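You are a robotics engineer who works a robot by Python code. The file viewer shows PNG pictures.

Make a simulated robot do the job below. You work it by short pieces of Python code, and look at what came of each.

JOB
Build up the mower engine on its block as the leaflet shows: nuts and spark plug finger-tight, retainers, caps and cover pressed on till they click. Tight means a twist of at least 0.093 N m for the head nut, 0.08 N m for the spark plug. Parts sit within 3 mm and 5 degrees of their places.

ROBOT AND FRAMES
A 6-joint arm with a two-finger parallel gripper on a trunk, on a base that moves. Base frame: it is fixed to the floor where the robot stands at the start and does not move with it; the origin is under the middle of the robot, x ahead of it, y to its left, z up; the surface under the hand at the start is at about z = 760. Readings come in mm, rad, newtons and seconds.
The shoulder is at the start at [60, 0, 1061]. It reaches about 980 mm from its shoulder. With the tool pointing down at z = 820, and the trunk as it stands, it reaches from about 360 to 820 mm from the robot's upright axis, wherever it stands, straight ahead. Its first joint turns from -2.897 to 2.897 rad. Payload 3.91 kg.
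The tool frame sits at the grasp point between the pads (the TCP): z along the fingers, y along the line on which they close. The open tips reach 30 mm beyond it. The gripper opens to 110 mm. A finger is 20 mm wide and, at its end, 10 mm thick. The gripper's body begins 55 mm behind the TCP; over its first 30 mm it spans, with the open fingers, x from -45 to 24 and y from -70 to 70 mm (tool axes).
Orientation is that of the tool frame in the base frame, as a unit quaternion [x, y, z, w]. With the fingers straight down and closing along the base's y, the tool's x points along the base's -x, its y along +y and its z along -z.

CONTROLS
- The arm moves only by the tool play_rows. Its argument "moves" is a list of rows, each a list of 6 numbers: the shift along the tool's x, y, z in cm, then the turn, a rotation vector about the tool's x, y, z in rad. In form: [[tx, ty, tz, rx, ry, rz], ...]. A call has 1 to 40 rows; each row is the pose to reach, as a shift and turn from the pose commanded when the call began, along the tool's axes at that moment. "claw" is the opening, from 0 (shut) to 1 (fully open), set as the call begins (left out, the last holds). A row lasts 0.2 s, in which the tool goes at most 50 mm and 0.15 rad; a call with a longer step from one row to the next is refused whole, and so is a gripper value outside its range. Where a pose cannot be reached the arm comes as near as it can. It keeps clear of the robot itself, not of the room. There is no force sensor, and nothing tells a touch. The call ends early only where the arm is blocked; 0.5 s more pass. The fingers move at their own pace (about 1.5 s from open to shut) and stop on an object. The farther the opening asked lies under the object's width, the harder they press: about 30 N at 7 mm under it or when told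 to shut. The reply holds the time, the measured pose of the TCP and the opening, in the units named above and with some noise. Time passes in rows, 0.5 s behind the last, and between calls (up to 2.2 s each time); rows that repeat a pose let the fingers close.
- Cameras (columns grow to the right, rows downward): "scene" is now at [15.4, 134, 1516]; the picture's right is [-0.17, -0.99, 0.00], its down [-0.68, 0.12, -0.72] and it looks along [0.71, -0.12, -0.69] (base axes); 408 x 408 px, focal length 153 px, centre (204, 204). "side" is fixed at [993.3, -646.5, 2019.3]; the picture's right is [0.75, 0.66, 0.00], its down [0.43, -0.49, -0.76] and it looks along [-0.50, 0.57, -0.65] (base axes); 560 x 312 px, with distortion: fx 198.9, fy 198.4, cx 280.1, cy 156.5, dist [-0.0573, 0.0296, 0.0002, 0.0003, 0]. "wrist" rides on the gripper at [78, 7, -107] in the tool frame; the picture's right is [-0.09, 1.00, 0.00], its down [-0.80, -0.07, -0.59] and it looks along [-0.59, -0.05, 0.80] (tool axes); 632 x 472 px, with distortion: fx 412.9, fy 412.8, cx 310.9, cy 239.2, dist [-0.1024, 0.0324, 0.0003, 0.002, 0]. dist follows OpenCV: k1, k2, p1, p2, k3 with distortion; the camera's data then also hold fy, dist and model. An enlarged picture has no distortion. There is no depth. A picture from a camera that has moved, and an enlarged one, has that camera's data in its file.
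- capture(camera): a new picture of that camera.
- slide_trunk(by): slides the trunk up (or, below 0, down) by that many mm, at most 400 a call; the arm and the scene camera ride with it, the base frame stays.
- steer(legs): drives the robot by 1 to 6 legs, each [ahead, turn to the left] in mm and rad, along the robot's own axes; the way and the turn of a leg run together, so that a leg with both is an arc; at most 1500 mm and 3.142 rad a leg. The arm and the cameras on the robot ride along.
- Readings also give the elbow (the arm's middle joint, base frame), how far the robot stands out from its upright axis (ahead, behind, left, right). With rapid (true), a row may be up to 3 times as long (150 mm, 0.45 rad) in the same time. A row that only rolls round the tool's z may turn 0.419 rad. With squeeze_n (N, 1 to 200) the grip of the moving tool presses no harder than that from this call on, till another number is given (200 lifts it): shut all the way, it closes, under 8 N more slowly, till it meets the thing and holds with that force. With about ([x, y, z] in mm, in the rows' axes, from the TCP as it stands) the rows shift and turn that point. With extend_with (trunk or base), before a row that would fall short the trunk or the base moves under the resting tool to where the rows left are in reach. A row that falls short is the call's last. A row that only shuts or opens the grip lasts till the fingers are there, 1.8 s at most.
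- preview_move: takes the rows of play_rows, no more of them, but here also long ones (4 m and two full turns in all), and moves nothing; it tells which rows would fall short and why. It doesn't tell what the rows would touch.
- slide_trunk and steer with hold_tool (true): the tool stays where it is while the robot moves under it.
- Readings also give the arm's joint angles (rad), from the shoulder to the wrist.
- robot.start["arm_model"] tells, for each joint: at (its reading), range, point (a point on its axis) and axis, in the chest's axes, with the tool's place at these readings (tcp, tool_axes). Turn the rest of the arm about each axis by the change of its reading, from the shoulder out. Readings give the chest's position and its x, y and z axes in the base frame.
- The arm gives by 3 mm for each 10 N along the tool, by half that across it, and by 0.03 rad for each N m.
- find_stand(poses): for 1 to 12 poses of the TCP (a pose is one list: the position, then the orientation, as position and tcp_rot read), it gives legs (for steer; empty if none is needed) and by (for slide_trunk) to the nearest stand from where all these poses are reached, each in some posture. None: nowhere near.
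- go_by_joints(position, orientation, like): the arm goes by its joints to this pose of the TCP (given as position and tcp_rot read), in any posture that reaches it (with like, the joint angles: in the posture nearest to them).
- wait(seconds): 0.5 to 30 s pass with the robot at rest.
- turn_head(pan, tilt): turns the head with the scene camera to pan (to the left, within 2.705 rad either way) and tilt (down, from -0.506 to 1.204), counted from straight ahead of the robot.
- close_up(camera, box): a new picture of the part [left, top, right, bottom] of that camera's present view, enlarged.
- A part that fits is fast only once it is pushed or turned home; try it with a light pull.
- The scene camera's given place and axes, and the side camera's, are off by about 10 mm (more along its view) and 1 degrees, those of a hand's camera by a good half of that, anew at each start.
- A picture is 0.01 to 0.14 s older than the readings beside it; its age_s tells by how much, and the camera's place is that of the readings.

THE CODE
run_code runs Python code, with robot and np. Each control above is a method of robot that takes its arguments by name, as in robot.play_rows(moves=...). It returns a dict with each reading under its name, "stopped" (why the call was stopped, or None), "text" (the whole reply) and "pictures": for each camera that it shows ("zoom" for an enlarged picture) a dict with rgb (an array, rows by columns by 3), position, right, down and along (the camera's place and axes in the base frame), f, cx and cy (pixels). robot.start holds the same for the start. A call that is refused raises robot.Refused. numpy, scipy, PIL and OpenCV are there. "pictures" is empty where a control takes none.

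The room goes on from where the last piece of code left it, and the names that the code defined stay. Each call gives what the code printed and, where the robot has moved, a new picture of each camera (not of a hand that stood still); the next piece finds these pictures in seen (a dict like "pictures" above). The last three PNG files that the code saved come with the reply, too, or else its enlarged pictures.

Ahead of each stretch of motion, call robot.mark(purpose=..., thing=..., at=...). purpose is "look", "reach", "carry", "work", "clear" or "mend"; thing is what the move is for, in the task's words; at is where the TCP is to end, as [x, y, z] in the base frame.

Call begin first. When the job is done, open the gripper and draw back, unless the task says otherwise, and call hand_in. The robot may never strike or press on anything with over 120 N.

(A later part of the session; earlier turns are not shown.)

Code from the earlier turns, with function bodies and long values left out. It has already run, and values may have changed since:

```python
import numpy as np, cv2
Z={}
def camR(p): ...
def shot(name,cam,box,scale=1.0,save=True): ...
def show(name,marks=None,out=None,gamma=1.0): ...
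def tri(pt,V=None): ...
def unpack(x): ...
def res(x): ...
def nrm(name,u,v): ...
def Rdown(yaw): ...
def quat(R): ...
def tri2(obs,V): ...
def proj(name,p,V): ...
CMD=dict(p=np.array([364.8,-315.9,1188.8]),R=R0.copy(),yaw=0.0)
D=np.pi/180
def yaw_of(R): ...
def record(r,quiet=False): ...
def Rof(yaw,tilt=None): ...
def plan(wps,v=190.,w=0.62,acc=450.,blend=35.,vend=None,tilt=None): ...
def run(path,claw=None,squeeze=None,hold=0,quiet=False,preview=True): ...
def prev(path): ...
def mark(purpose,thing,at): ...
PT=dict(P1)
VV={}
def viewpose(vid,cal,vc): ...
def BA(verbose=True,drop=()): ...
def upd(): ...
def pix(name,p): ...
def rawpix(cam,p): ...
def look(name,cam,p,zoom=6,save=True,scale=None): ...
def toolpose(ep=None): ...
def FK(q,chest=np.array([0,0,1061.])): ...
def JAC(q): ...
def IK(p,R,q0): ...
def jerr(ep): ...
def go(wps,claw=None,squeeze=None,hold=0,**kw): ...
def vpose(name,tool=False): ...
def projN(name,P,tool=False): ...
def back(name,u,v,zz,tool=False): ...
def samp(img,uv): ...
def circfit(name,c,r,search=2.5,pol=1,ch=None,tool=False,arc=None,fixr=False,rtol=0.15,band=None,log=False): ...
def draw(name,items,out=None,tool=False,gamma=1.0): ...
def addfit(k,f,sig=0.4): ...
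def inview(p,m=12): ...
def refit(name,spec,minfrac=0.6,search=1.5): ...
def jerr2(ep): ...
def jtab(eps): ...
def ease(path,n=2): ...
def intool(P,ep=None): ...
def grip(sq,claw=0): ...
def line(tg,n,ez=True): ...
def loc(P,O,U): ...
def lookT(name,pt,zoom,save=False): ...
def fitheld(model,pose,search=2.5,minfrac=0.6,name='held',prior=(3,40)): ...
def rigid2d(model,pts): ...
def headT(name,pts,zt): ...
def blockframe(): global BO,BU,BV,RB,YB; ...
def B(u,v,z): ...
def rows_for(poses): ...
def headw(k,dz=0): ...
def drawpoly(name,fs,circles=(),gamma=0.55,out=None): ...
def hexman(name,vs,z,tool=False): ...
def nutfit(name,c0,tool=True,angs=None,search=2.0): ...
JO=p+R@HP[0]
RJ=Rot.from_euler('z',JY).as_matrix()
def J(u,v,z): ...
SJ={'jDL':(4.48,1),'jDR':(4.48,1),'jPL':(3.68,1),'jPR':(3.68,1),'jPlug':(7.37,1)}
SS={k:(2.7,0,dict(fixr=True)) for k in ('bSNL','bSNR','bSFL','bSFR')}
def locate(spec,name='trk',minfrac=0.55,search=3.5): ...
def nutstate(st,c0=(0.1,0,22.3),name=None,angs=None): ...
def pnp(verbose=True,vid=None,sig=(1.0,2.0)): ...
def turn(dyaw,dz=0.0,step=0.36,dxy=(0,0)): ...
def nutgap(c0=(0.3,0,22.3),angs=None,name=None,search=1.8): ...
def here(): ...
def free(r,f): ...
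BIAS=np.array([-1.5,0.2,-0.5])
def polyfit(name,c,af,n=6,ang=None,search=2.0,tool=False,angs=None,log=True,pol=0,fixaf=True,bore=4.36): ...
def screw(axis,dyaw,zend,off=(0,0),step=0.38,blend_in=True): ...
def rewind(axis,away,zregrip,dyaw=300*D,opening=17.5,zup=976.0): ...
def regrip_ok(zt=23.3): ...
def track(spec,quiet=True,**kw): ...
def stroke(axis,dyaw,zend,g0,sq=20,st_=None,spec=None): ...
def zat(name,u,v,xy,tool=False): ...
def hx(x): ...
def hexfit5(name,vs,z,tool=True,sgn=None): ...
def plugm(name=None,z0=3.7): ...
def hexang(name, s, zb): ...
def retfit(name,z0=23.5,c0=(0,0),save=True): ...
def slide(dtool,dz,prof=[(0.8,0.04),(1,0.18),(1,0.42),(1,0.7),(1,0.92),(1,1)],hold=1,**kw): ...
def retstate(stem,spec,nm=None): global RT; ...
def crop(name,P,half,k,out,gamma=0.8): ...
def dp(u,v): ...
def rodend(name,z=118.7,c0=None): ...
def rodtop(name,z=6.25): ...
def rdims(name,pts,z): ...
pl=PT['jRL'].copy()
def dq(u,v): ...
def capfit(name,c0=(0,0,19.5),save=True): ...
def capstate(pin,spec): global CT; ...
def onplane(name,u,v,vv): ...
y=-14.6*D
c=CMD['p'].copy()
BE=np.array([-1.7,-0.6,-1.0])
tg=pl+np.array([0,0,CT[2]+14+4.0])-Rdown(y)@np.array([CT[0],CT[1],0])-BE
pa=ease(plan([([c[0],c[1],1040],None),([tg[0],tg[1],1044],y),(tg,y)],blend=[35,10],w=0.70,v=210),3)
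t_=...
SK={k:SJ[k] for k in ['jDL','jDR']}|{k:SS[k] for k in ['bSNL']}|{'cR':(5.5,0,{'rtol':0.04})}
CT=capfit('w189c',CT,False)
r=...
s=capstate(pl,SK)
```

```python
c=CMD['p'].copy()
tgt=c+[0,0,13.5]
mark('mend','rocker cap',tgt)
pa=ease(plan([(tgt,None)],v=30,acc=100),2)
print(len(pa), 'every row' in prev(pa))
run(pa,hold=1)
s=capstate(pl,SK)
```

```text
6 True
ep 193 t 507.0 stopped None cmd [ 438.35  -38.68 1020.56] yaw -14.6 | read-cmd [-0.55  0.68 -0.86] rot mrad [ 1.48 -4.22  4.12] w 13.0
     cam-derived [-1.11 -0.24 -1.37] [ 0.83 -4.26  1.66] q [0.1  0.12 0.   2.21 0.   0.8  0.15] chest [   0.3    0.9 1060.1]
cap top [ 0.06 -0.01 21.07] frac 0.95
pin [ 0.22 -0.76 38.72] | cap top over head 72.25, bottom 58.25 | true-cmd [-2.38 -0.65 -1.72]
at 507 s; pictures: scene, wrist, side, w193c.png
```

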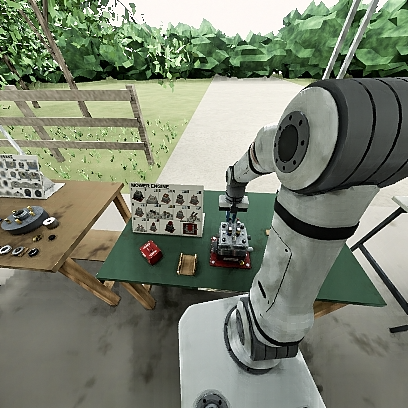

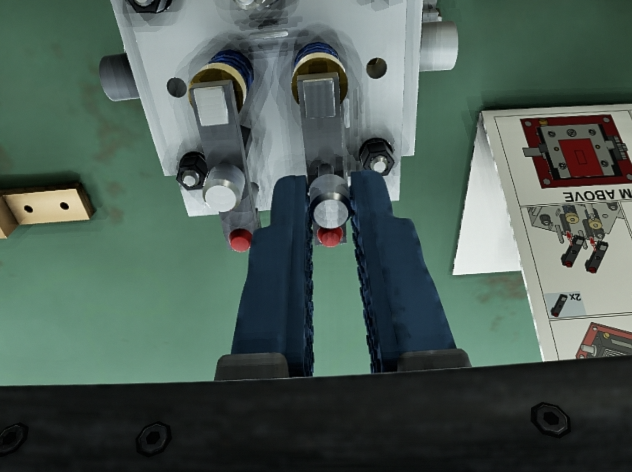

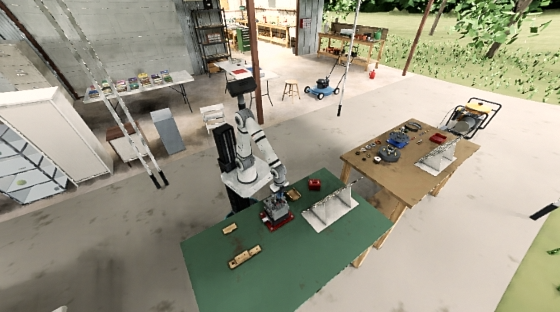

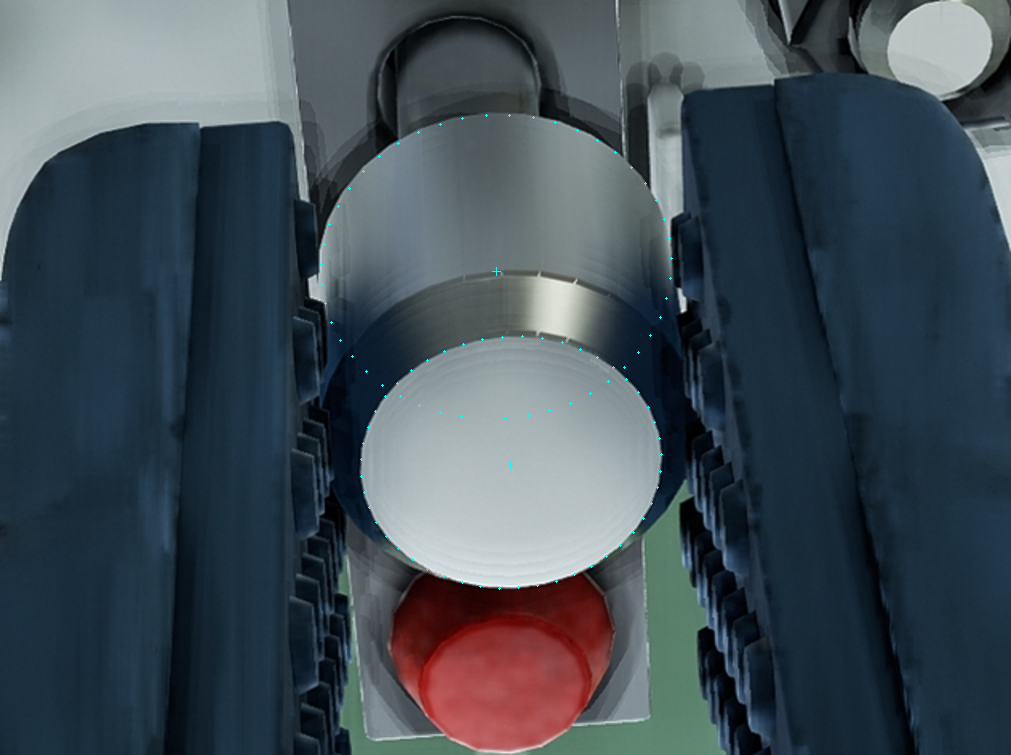

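```python
mark('work','rocker cap',CMD['p']+[0,0,-15.0])
slide((0.12,-0.65),15.0)
s=capstate(pl,SK)
```

```text
ep 194 t 508.5 stopped None cmd [ 438.07  -39.28 1005.56] yaw -14.6 | read-cmd [-0.77 -0.22 -0.06] rot mrad [ 3.71 -2.49  4.12] w 13.0
     cam-derived [-1.85  0.21  0.64] [ 2.49 -2.33  1.34] q [0.1  0.14 0.   2.23 0.01 0.76 0.14] chest [   0.2    0.9 1060.1]
cap top [ 0.05 -0.01 21.09] frac 0.93
pin [ 0.51 -0.04 25.15] | cap top over head 58.67, bottom 44.67 | true-cmd [-1.9  -0.82 -0.28]
at 509 s; pictures: scene, wrist, side, w194c.png
```

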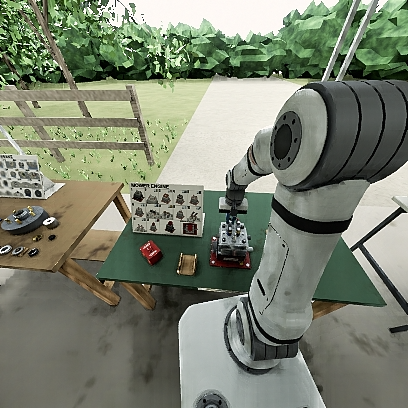

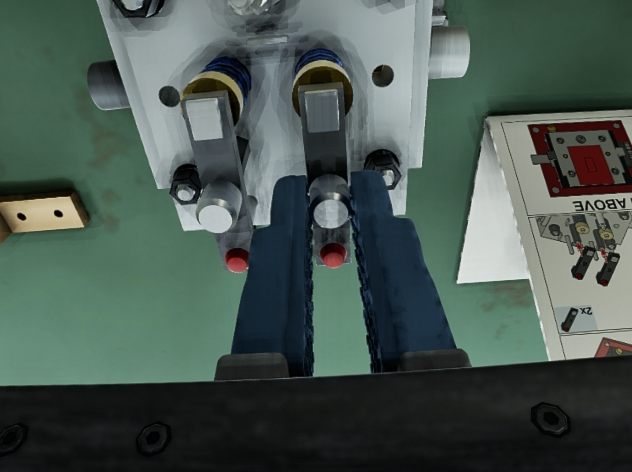

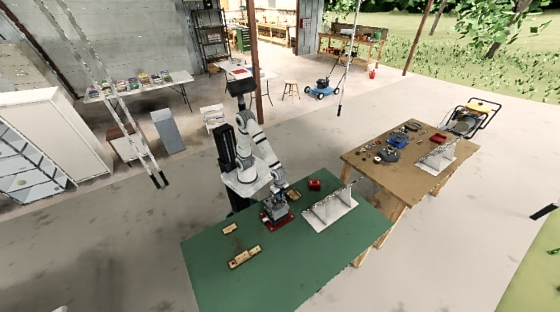

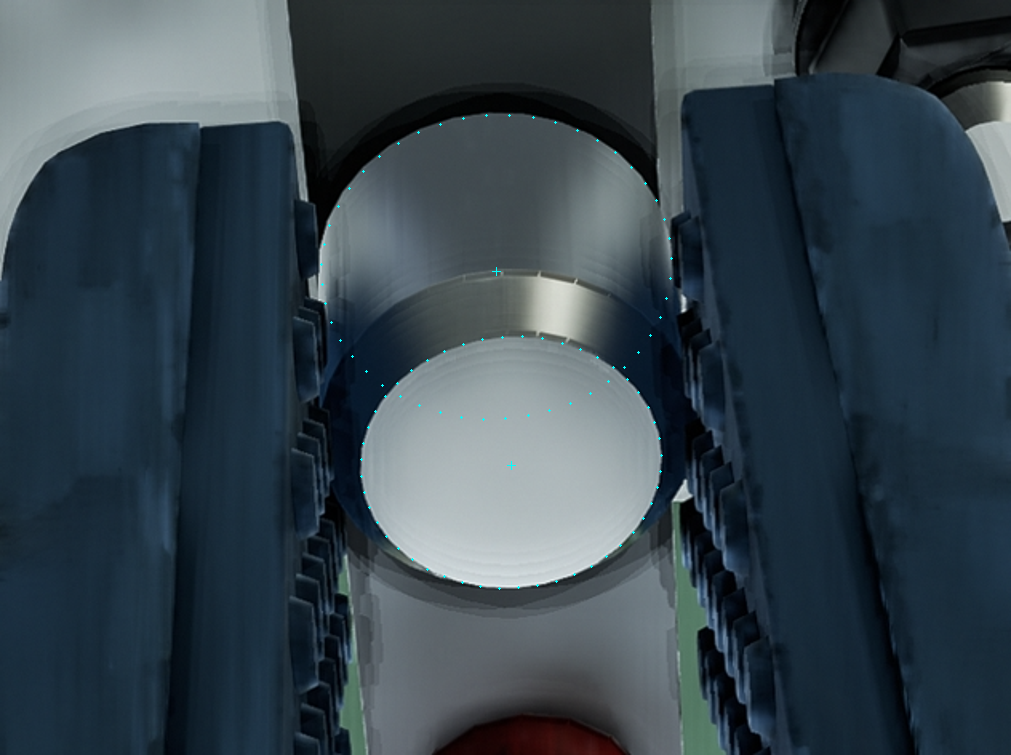

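```python
mark('work','rocker cap',[CMD['p'][0],CMD['p'][1],1003.6])
slide((0.3,0.0),CMD['p'][2]-997.3,prof=[(0.6,0.2),(1,0.5),(1,0.8),(1,1)],hold=2)
s=capstate(pl,SK)
```

```text
ep 195 t 509.9 stopped None cmd [437.78 -39.21 997.3 ] yaw -14.6 | read-cmd [-0.08  0.81  5.6 ] rot mrad [ 2.95 -8.44  4.12] w 13.0
     cam-derived [-1.41 -0.08  6.04] [ 2.68 -6.87  3.65] q [0.1  0.15 0.   2.23 0.   0.75 0.14] chest [  -1.1    0.5 1061.2]
cap top [ 0.03 -0.01 20.2 ] frac 0.95
pin [ 0.33 -0.03 22.46] | cap top over head 56.86, bottom 42.86 | true-cmd [-1.88 -0.86  5.28]
at 510 s; pictures: scene, wrist, side, w195c.png
```

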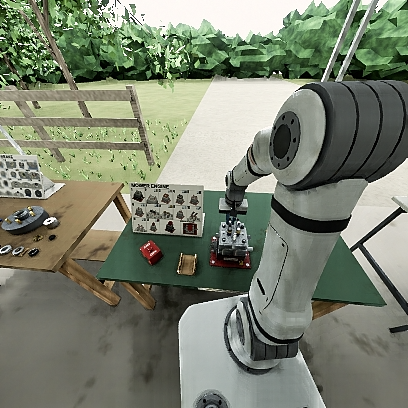

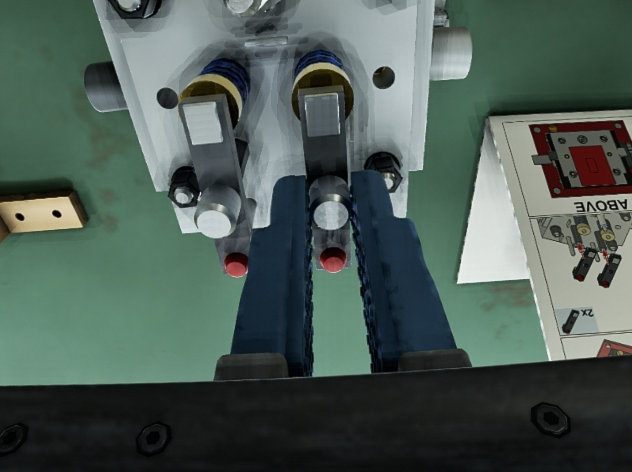

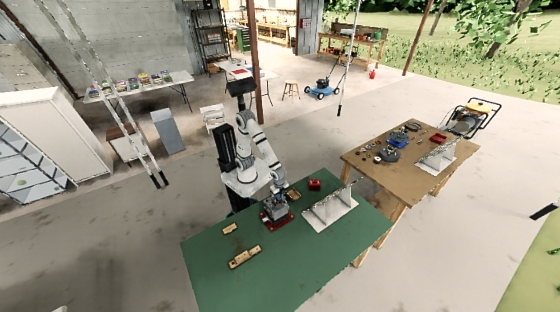

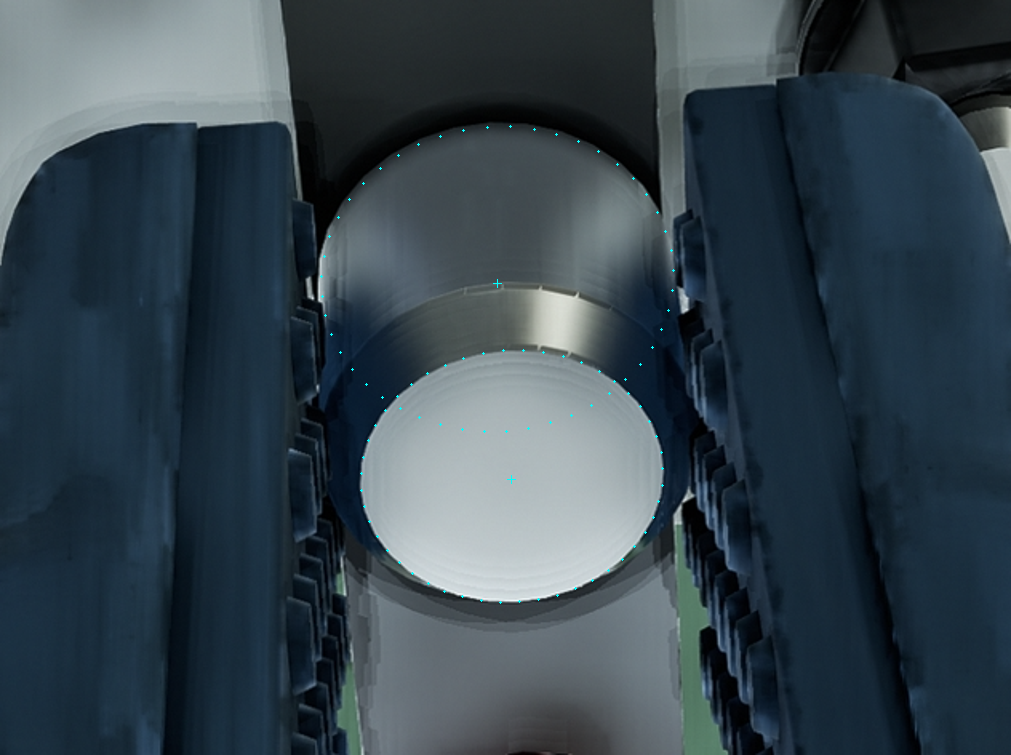

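```python
mark('work','rocker cap',[CMD['p'][0],CMD['p'][1],1002.8])
slide((0,0.0),CMD['p'][2]-1005.5,prof=[(1,0.3),(1,0.62),(1,0.85),(1,0.96),(1,1)],hold=1)
s=capstate(pl,SK)
```

```text
ep 196 t 511.2 stopped None cmd [ 437.78  -39.21 1005.5 ] yaw -14.6 | read-cmd [ 0.02  0.71 -2.6 ] rot mrad [ 1.48 -4.22  4.12] w 13.0
     cam-derived [-1.   -0.23 -1.78] [ 3.9  -1.58  2.55] q [0.1  0.15 0.   2.23 0.   0.76 0.14] chest [   0.7    0.9 1059.2]
cap top [ 0.13 -0.02 20.04] frac 0.94
pin [ 0.4  -0.   22.41] | cap top over head 56.97, bottom 42.97 | true-cmd [-1.69 -0.93 -2.96]
at 511 s; pictures: scene, wrist, side, w196c.png
```

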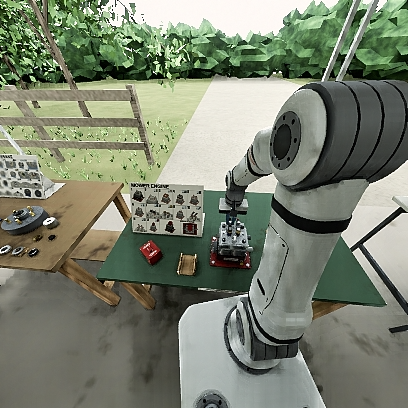

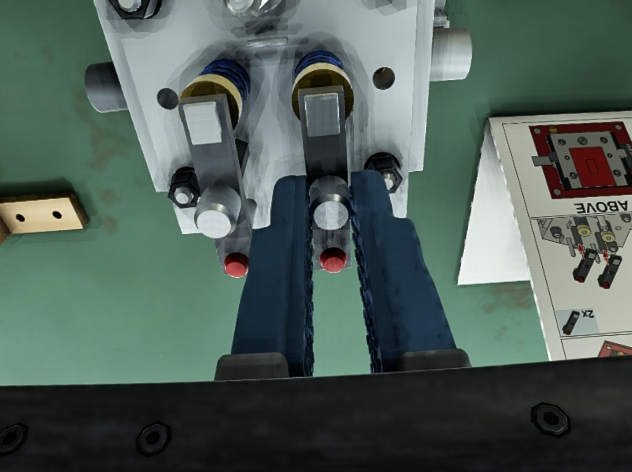

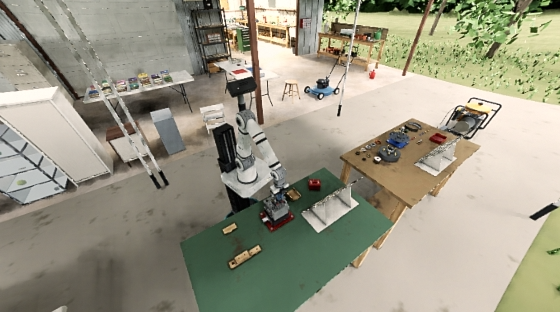

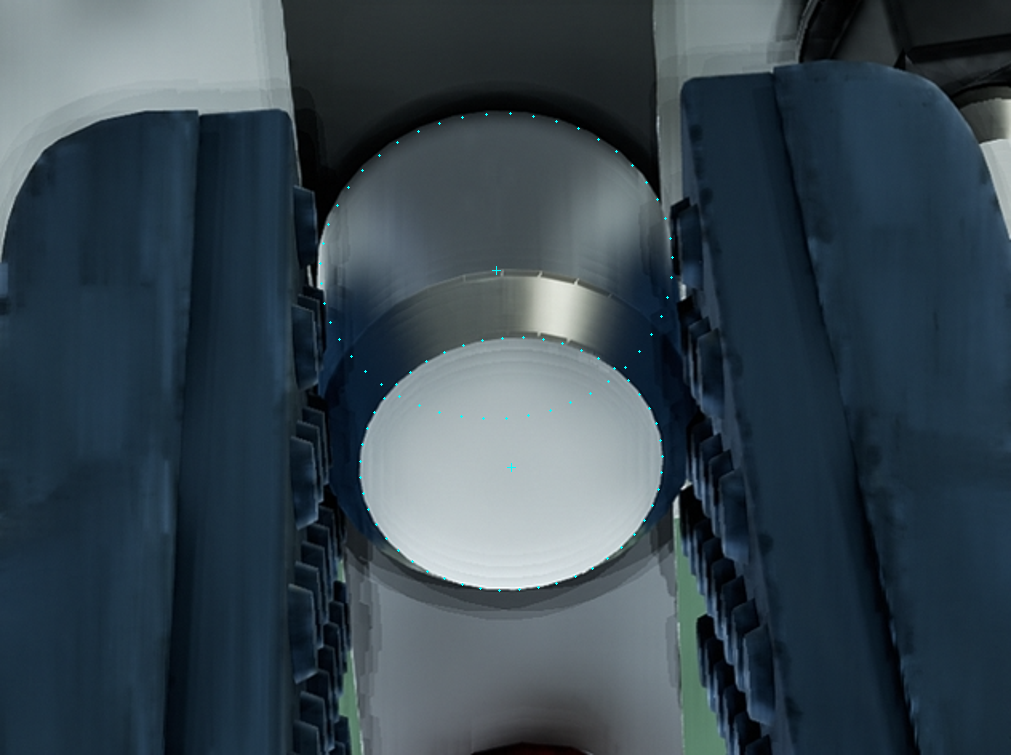

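```python
for k in ['cv1','cv2','cv3','cv4']: print(k,PT[k])
cc=np.mean([PT[k] for k in ['cv1','cv2','cv3','cv4']],0); print(cc)
look('s196c','scene',cc-[0,0,20],6)
look('d196c','side',cc-[0,0,20],6)
shot('w196l','wrist',[470,110,632,230],1.6)
```

```text
cv1 [517.09 355.36 821.37]
cv2 [446.21 301.38 821.37]
cv3 [405.61 355.08 821.37]
cv4 [476.62 409.14 821.37]
[461.38 355.24 821.37]
at 511 s; pictures: s196c.png, d196c.png, w196l.png
```

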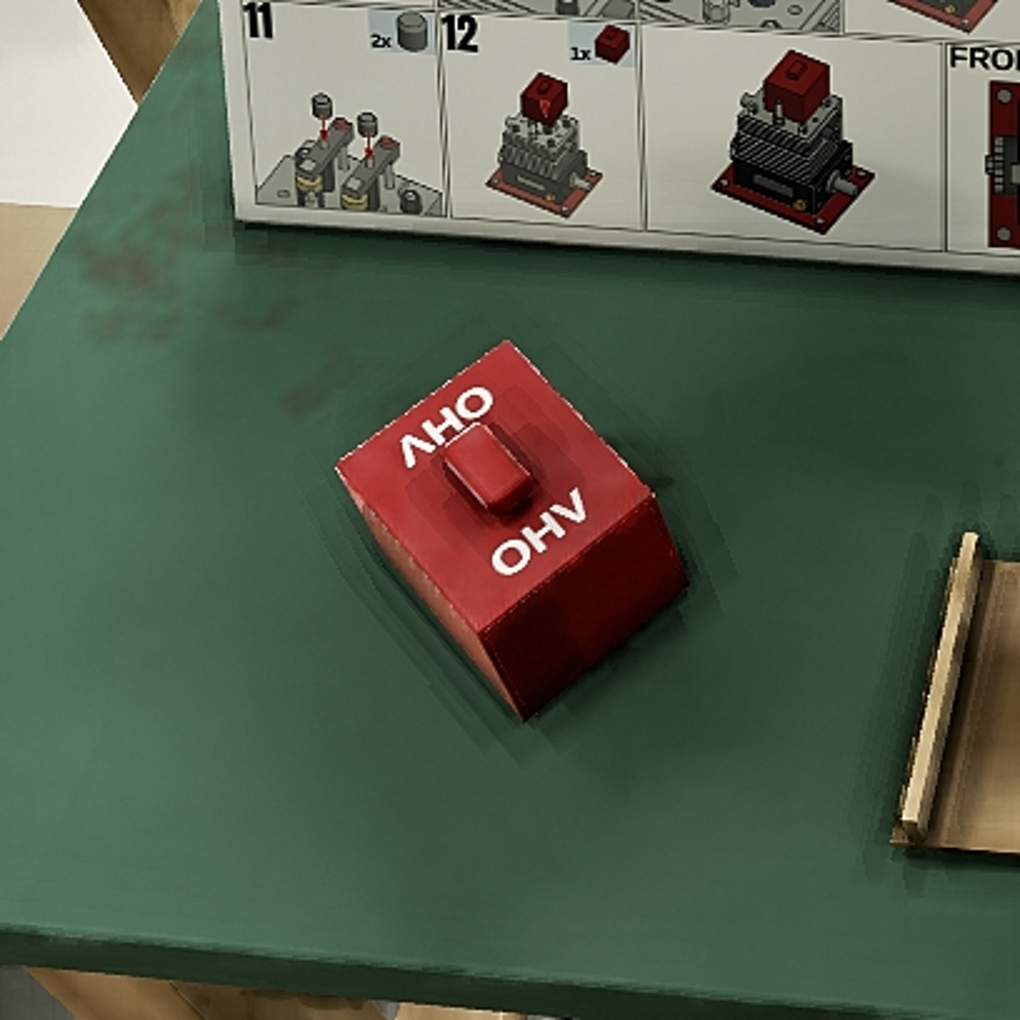

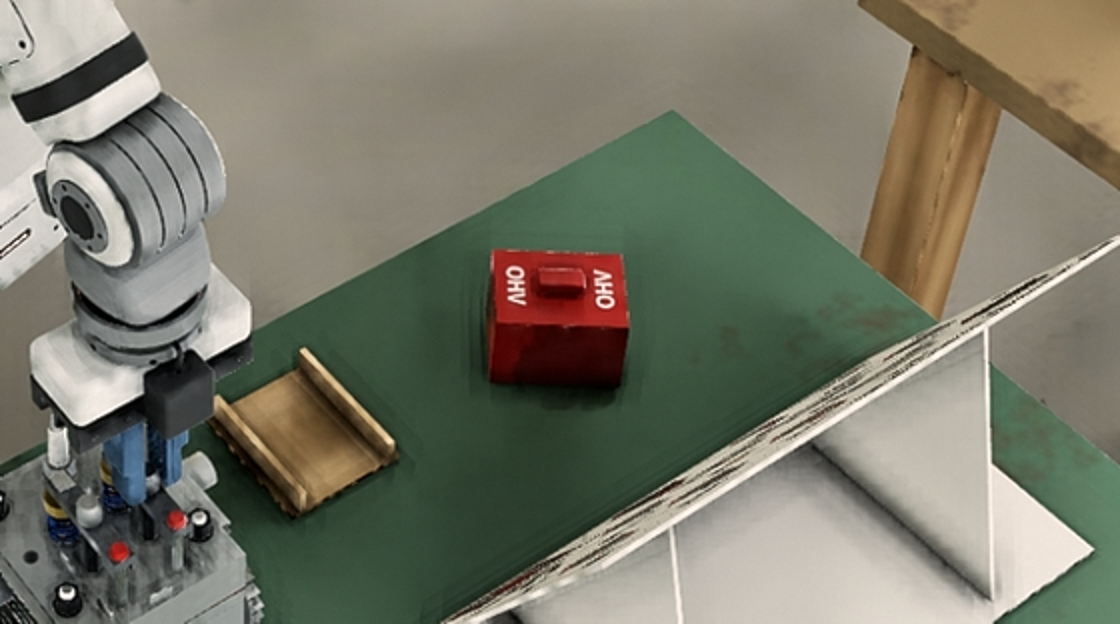

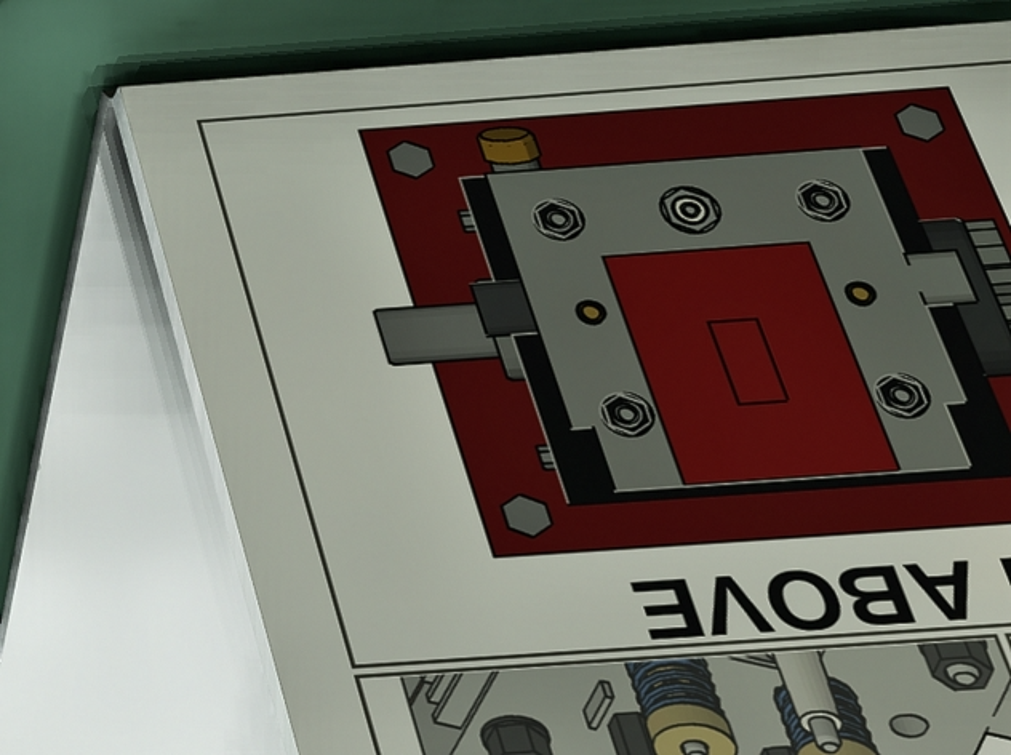

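```python
upd()
S_={'cv1':(508,341),'cv2':(653,492),'cv3':(480,631),'cv4':(336,467)}
D_={'cv1':(629,327),'cv2':(495,322),'cv3':(494,250),'cv4':(624,254)}
for k in S_:
    print(k,tri2([('s196c',*S_[k]),('d196c',*D_[k])],VV), pix('s196c',PT[k]), pix('d196c',PT[k]))
print('b2',tri2([('s196c',689,585),('d196c',490,383)],VV), back('s196c',689,585,759.7), back('s196c',523,720,759.7))
crop('s196c',cc+[0,0,8],40,12,'a.png'); crop('d196c',cc+[0,0,8],40,12,'b.png')
print([k for k in Z if k.startswith('w138') or k.startswith('w137')])
show('w138c',out='c')
```

```text
cv1 (array([517.02, 355.77, 821.59]), [0.49, 0.49]) (np.float64(508.11145855424104), np.float64(340.33011907671744)) (np.float64(628.1443856884385), np.float64(328.0730721161644))
cv2 (array([446.41, 301.67, 822.43]), [0.41, 0.41]) (np.float64(655.606515776017), np.float64(494.60694968124585)) (np.float64(494.8806902209459), np.float64(322.8219128906771))
cv3 (array([407.04, 355.62, 821.76]), [0.59, 0.59]) (np.float64(479.95081858888597), np.float64(634.6259946019138)) (np.float64(491.1260140340785), np.float64(250.33756341980336))
cv4 (array([477.36, 410.68, 820.52]), [1.44, 1.44]) (np.float64(335.7733152862328), np.float64(464.9343062370731)) (np.float64(620.3894661214858), np.float64(255.19035465238125))
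b2 (array([446.93, 302.54, 759.04]), [0.04, 0.04]) [446.52 302.36 759.7 ] [406.53 356.6  759.7 ]
['w137_jDL', 'w137_bSNL', 'w137_jVR', 'w137_jVL', 'w137_jRR', 'w137s', 'w138r', 'w138c']
at 511 s; pictures: a.png, b.png, c.png
```

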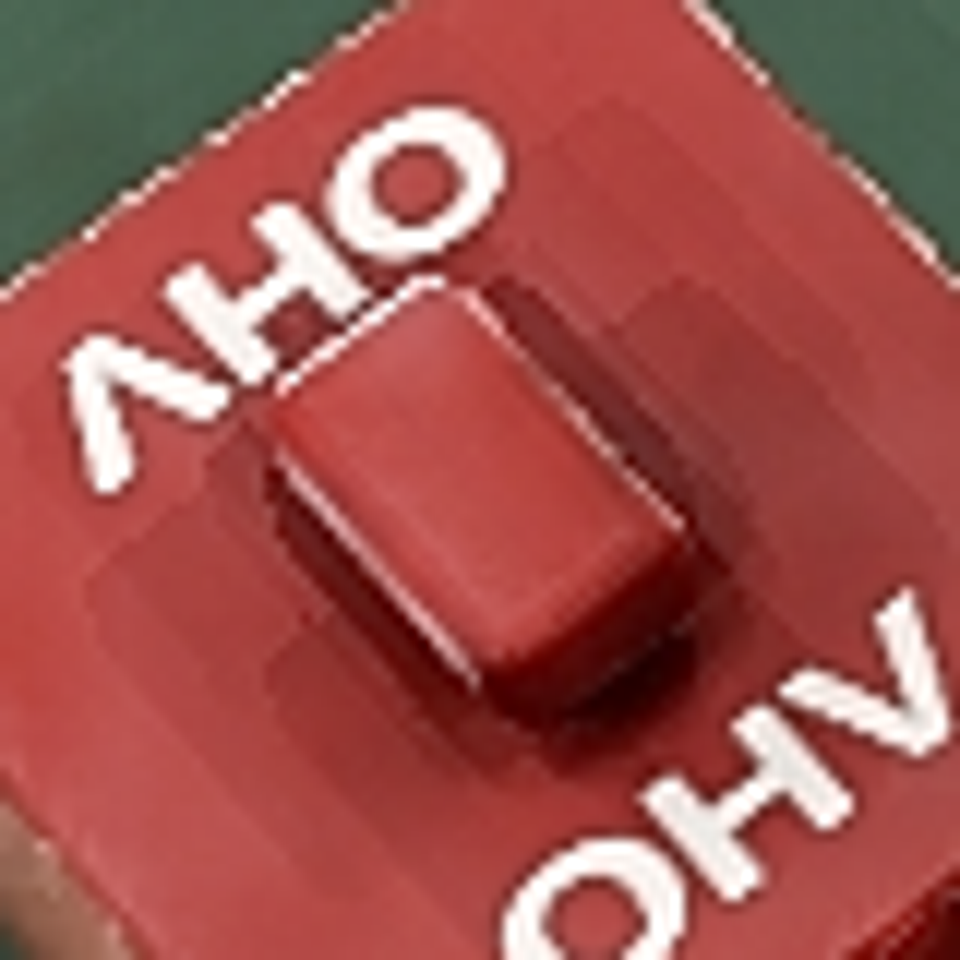

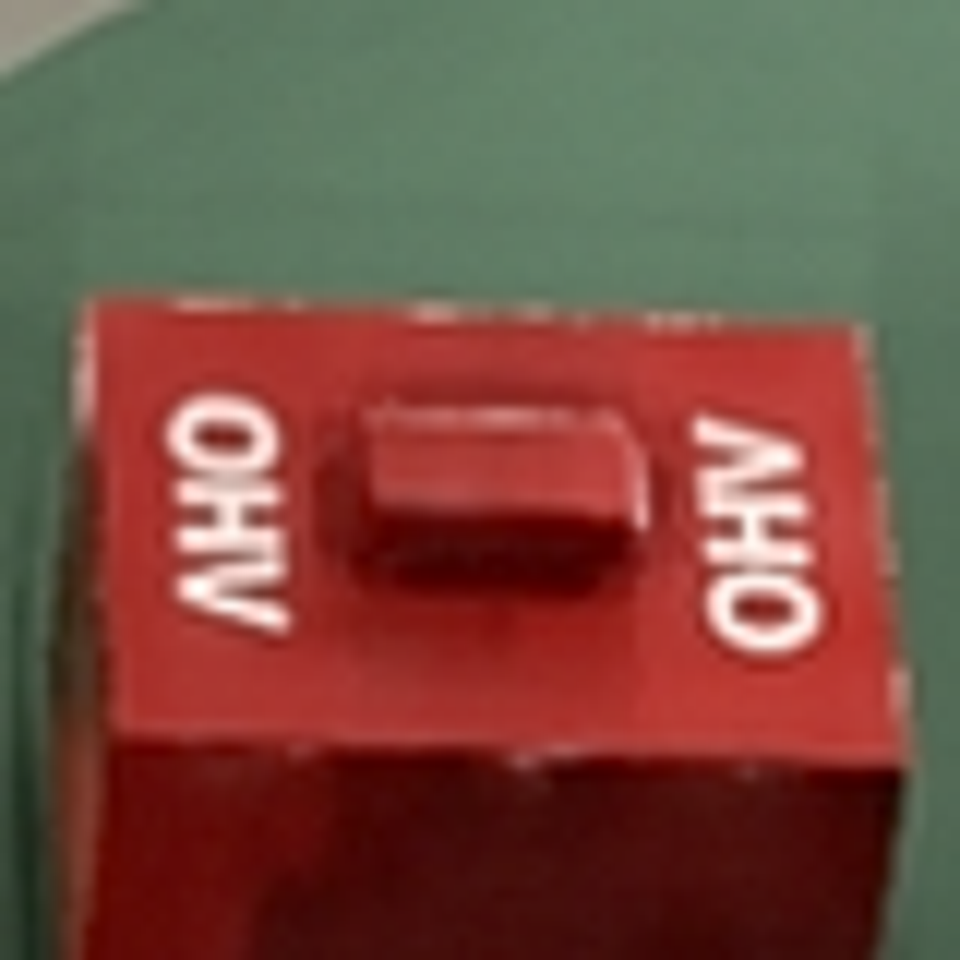

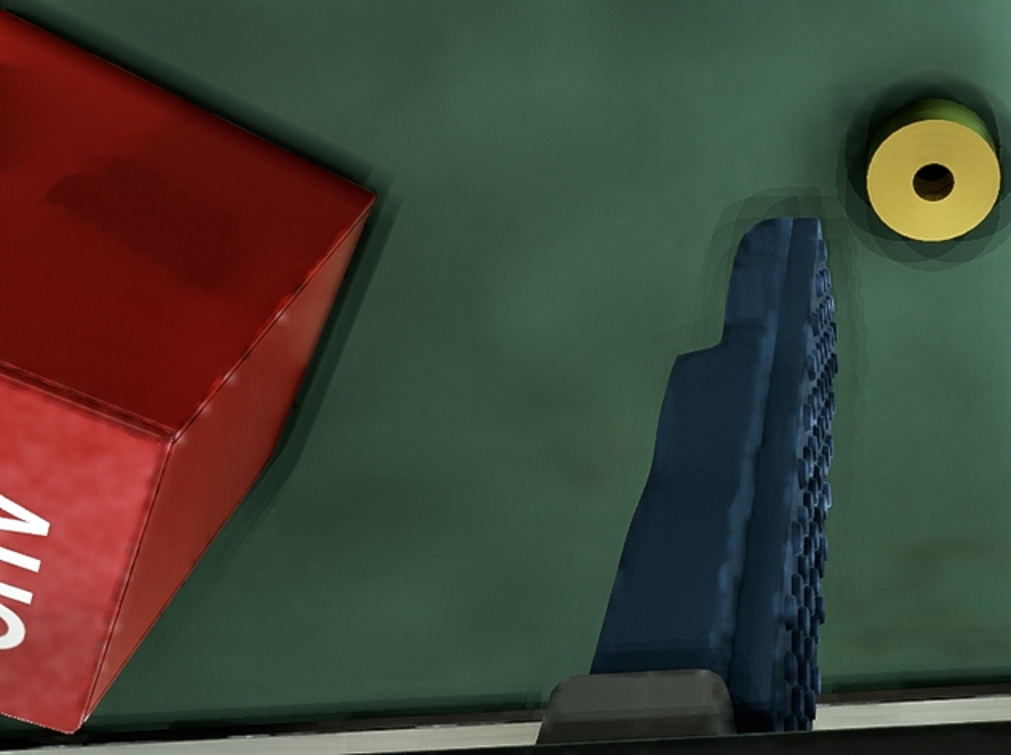

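```python
print('handle top',tri2([('s196c',486,463),('d196c',562,277)],VV))
for k in ['jDL','jDR','bSNL','bSNR','bSFL','bSFR','jPL','jPR','jRL','jRR','jVL','jVR','cR']:
    print(k,RJ.T@(PT[k]-JO))
print([k for k in PT])
look('w196n','wrist',J(-19,0,3),6)
look('w196r','wrist',J(23,-29.5,3),4)
look('w196q','wrist',J(23,29.5,3),6)
```

```text
handle top (array([461.91, 356.05, 831.99]), [0.66, 0.66])
jDL [-0. 44.  0.]
jDR [  0. -44.   0.]
bSNL [-37.9   44.25  14.69]
bSNR [-37.65 -43.68  14.68]
bSFL [40.05 44.41 14.75]
bSFR [ 40.24 -43.46  14.69]
jPL [54. 19.  0.]
jPR [ 54. -19.   0.]
jRL [25.  19.  54.6]
jRR [ 25.  -19.   54.6]
jVL [-4.  19.  36.5]
jVR [ -4.  -19.   36.5]
cR [ 25.  -19.   57.1]
['bCFL', 'bCFR', 'bCNR', 'bDL', 'bDR', 'bPL', 'bPR', 'bSFL', 'bSFR', 'bSNL', 'bSNR', 'boltFL', 'boltFR', 'boltNR', 'cap1', 'cap2', 'cv1', 'cv2', 'cv3', 'cv4', 'dow1', 'dow2', 'gCFL', 'gCFR', 'gCNL', 'gCNR', 'gDL', 'gDR', 'gPL', 'gPR', 'gSFL', 'gSFR', 'gSNL', 'gSNR', 'hCFL', 'hCFR', 'hDL', 'hDR', 'hPL', 'hPR', 'hPlug', 'hRL', 'hRR', 'hSFL', 'hSFR', 'hSNL', 'hSNR', 'nutA', 'nutB', 'nutD', 'plug', 'ret1', 'ret2', 'rk1', 'rk2', 'rk3', 'rk4', 'rod1', 'rod2', 'spr1', 'rk5', 'bBore', 'hVL', 'hVR', 'iSNL', 'iSNR', 'iSFL', 'iSFR', 'iDL', 'iDR', 'iPL', 'iPR', 'iPlug', 'iRL', 'iRR', 'iVL', 'iVR', 'boltNL', 'jSNL', 'jSNR', 'jSFL', 'jSFR', 'jDL', 'jDR', 'jPL', 'jPR', 'jPlug', 'jRL', 'jRR', 'jVL', 'jVR', 'nutC', 'spr2', 'cR']
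at 511 s; pictures: w196n.png, w196r.png, w196q.png
```

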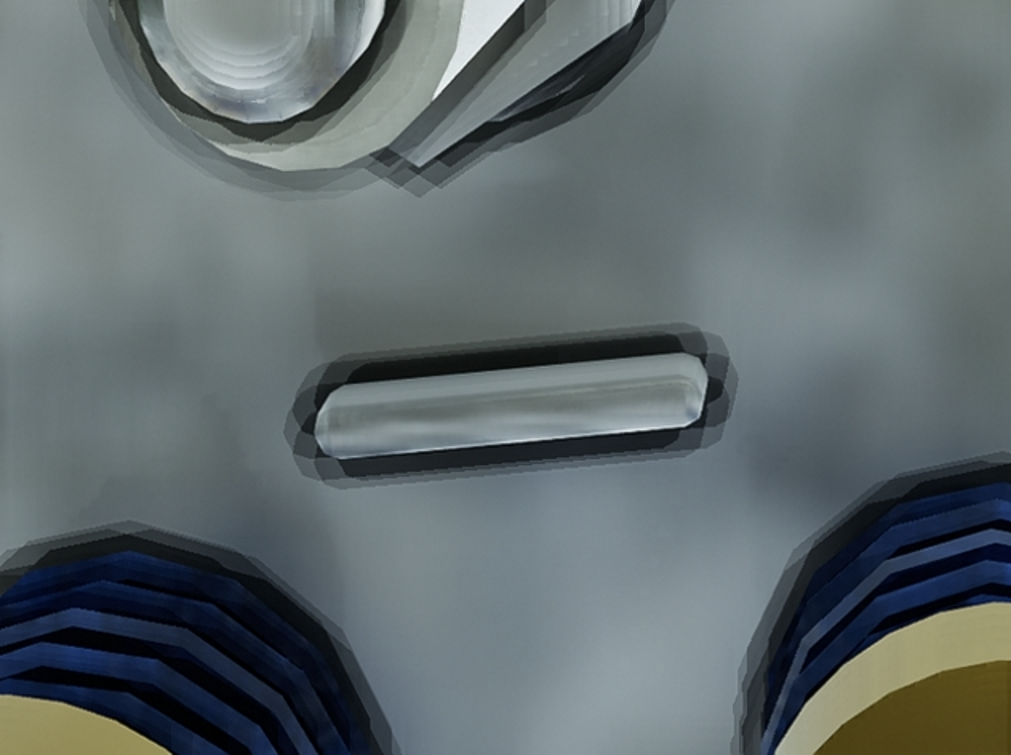

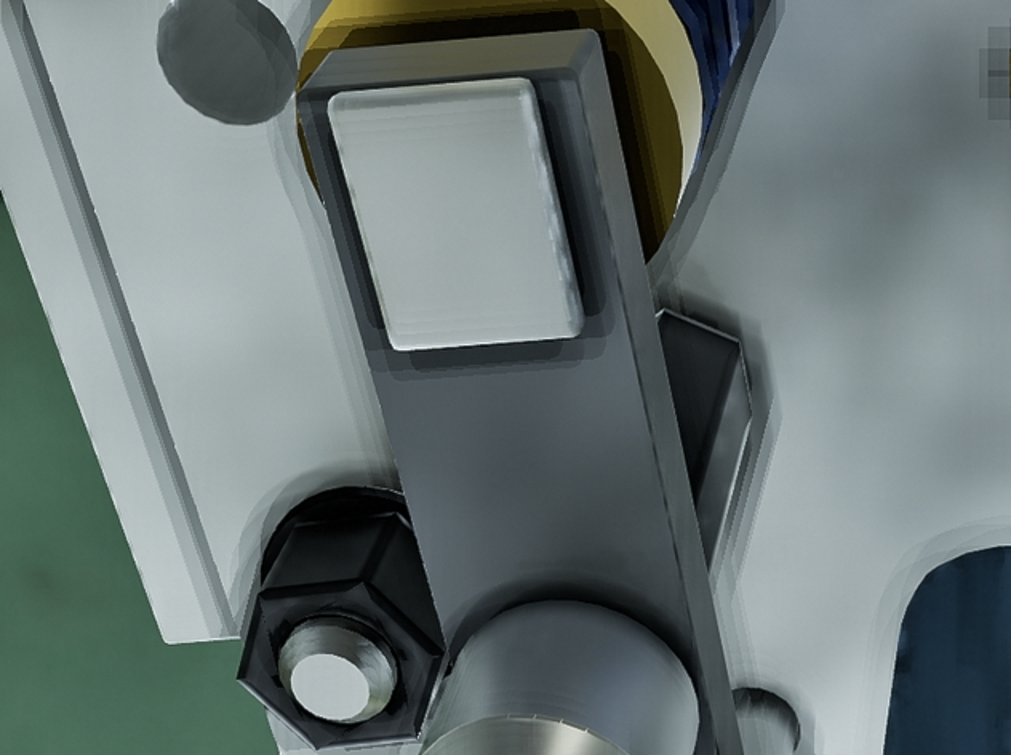

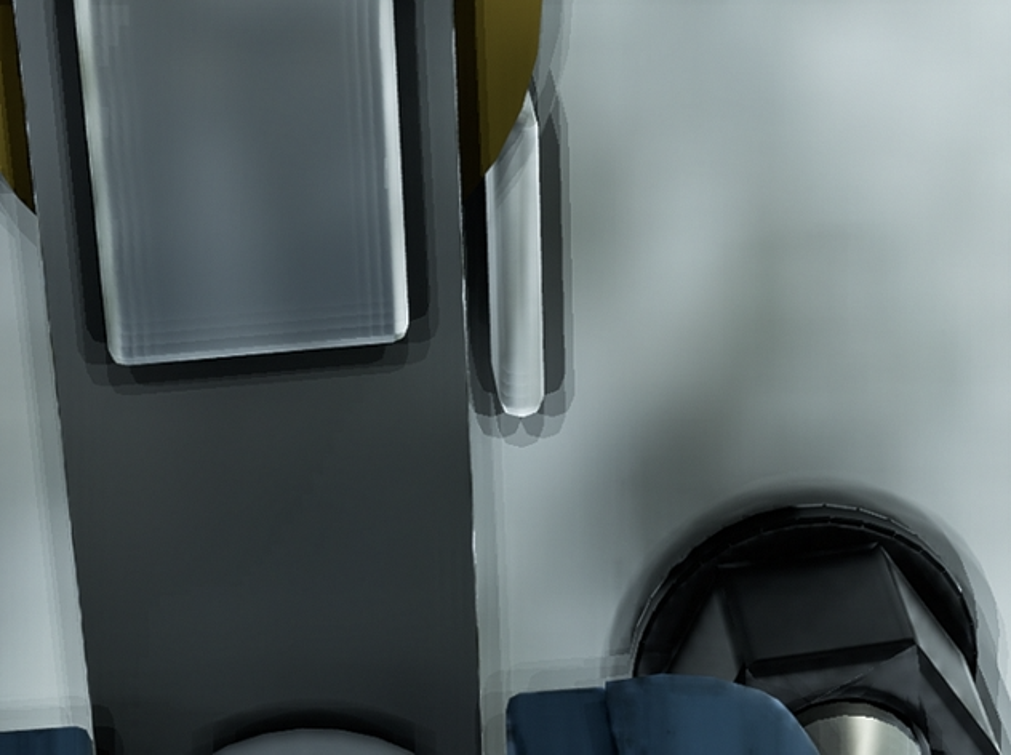

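```python
H=lambda p: np.round(RJ.T@(p-JO),2)
toolpose(); upd()
for z in [0,1,4,5,6]:
    print('z',z,'near outer',H(back('w196n',515,368,JO[2]+z)),'near inner',H(back('w196n',515,443,JO[2]+z)),'ends',H(back('w196n',316,425,JO[2]+z))[1],H(back('w196n',707,380,JO[2]+z))[1],
      '| left outer',H(back('w196q',542,300,JO[2]+z)),'inner',H(back('w196q',490,300,JO[2]+z)),'far end',H(back('w196q',520,416,JO[2]+z))[0])
print('cam',H(vpose('w196n',False)['pos']))
# list stored wrist views that see the head from above
for k,z in Z.items():
    if z['vid'][0]=='wrist' and z['vid'][1]>60 and not k.count('_'):
        try:
            ok=[]
            for nm,P in dict(N=J(-18,0,3),F=J(64,0,3),L=J(23,29.5,3),R=J(23,-29.5,3)).items():
                u,v=projN(k,P,False); h,w=z['rgb'].shape[:2]
                if 10<u<w-10 and 10<v<h-10: ok.append(nm)
            if ok: print(k,ok,end='; ')
        except Exception as e: pass
```

```text
z 0 near outer [-19.12  -0.1    0.  ] near inner [-16.28  -0.53   0.  ] ends -8.75 7.81 | left outer [20.51 31.61  0.  ] inner [20.31 29.27  0.  ] far end 25.98
z 1 near outer [-19.3   0.    1. ] near inner [-16.47  -0.42   1.  ] ends -8.59 7.87 | left outer [20.1  31.52  1.  ] inner [19.9 29.2  1. ] far end 25.53
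z 4 near outer [-19.82   0.32   4.  ] near inner [-17.04  -0.09   4.  ] ends -8.11 8.05 | left outer [18.87 31.27  4.  ] inner [18.67 29.    4.  ] far end 24.2
z 5 near outer [-19.99   0.43   5.  ] near inner [-17.23   0.02   5.  ] ends -7.95 8.11 | left outer [18.46 31.19  5.  ] inner [18.26 28.93  5.  ] far end 23.76
z 6 near outer [-20.16   0.54   6.  ] near inner [-17.42   0.13   6.  ] ends -7.79 8.17 | left outer [18.04 31.11  6.  ] inner [17.85 28.86  6.  ] far end 23.31
cam [-48.01  17.76 166.56]
w64r ['F', 'L']; w64q ['L']; w69 ['R']; w70n ['R']; w72n ['R']; w73n ['R']; w74n ['R']; w77n ['R']; w80t ['F']; w100n ['L']; w101n ['L']; w102n ['L']; w104n ['L']; w106n ['L']; w108n ['L']; w110n ['L']; tmpt ['F']; w125p ['N']; w126p ['N']; w126p2 ['N']; w127p ['N']; w127v ['N']; w127r ['F', 'R']; w131s ['N', 'L']; w132s ['N', 'L']; w136s ['R']; w137s ['R']; w141r ['L']; w142r ['L']; w143r ['L']; w144r ['L']; w145r ['L']; w149r ['R']; w150r ['R']; w151r ['R']; w156f ['F']; w157f ['F']; w158f ['F']; w164f ['F']; w165f ['F']; w170r ['F', 'L', 'R']; w171h ['F']; w172r ['F', 'L', 'R']; w172h ['F']; w176r ['F', 'L', 'R']; w177h ['F']; w178r ['F', 'L', 'R']; w182c ['F']; w182d ['F']; w183c ['F']; w184c ['F']; w185c ['F']; w189c ['F']; w189d ['F']; w190c ['F']; w191c ['F']; w192c ['F']; w193c ['F']; w194c ['F']; w195c ['F']; w196c ['F']; w196n ['N']; w196r ['R']; w196q ['L'];
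at 511 s; pictures: none, as the robot has not moved
```

```python
CVc=np.array([461.7,355.7,821.7]); CVyaw=np.radians(37.4)
yawP=CVyaw-np.pi/2
c=CMD['p'].copy()
hov=np.r_[CVc[:2]-BIAS[:2],900.]
y0=CMD['yaw']; tl=CMD['tilt']
pre=[(np.r_[c[:2],1004.0],y0,tl),(np.r_[c[:2],1003.5],y0,tl),(np.r_[c[:2],1003.5],y0,tl)]
save=CMD['p'].copy(); CMD['p']=np.r_[c[:2],1003.5]
pa=ease(plan([(np.r_[c[:2],1050.],y0),((446,110,1045),y0+0.4*(yawP-y0)),(np.r_[hov[:2],950.],yawP),(hov,yawP)],v=190,blend=[14,60,25]),3)
CMD['p']=save
pa=pre+pa
for p,y,t in pa: print(np.round(p,1),round(np.degrees(y),1))
print(len(pa),prev(pa))
```

```text
[ 437.8  -39.2 1004. ] -14.6
[ 437.8  -39.2 1003.5] -14.6
[ 437.8  -39.2 1003.5] -14.6
[ 437.8  -39.2 1011.5] -14.6
[ 437.8  -39.2 1035.6] -14.6
[ 439.3  -11.2 1049.1] -17.5
[ 441.3   24.7 1047.9] -21.1
[ 443.3   60.5 1046.6] -24.8
[ 445.4   95.9 1041.8] -28.3
[ 447.6  130.7 1033.3] -31.6
[ 449.9  164.9 1022.6] -34.9
[ 452.2  198.6 1010.6] -38.0
[454.5 232.  997.8] -41.1
[456.9 265.4 984.9] -44.2
[459.2 298.8 971.9] -47.3
[461.5 331.6 957.7] -50.4
[463.1 354.6 932. ] -52.5
[463.2 355.9 910.7] -52.6
[463.2 355.2 902.4] -52.6
[463.2 355.4 900.3] -52.6
[463.2 355.5 900. ] -52.6
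[463.2 355.5 900. ] -52.6
22 every row is in reach
at 511 s; pictures: scene, wrist, side
```

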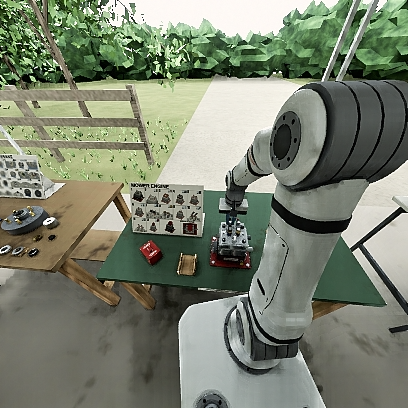

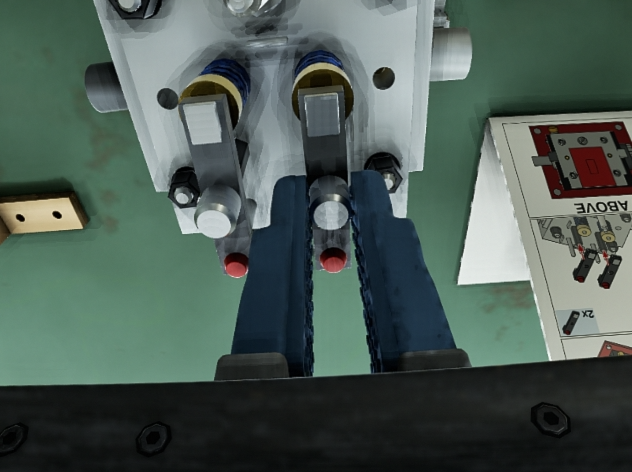

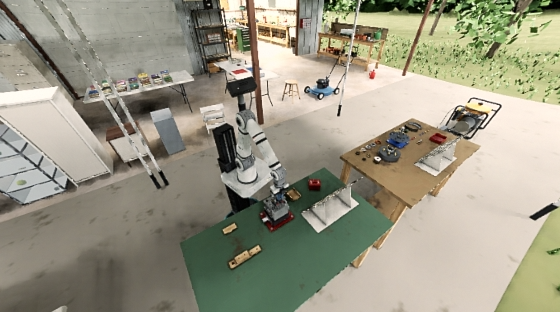

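```python
c=CMD['p'].copy(); y0=CMD['yaw']; tl=CMD['tilt']
pa=[(np.r_[c[:2],z],y0,tl) for z in [1003.6,1003.3,1003.3,1004.0,1012,1026,1037]]+[(np.r_[c[:2]+[0.2,3],1042.],y0,tl)]
mark('clear','rocker cap',pa[-1][0])
run(pa,claw=22)
toolpose(); upd(); locate(SK,name=None)
look('w197a','wrist',J(25,0,35),2.6)
PT['cL']=J(25,19,57.1)
draw('w197a',[(J(25,19,57.1),5.5,False),(J(25,-19,57.1),5.5,False)])
```

```text
ep 197 t 513.3 stopped None cmd [ 437.98  -36.21 1042.  ] yaw -14.6 | read-cmd [-2.98  0.11 -0.4 ] rot mrad [ 1.48 -4.22  4.12] w 21.8
     cam-derived [-2.29  0.64 -0.31] [ 1.72 -3.22  3.89] q [0.1  0.08 0.   2.19 0.   0.87 0.15] chest [   0.4    0.9 1059.4]
pnp {'jDL': 1.9, 'jDR': 0.7, 'cR': 1.5}
   true-cmd [-3.36 -0.67 -1.  ] rot [ 1.69 -4.22 -7.37]
at 513 s; pictures: scene, wrist, side, w197a.png
```

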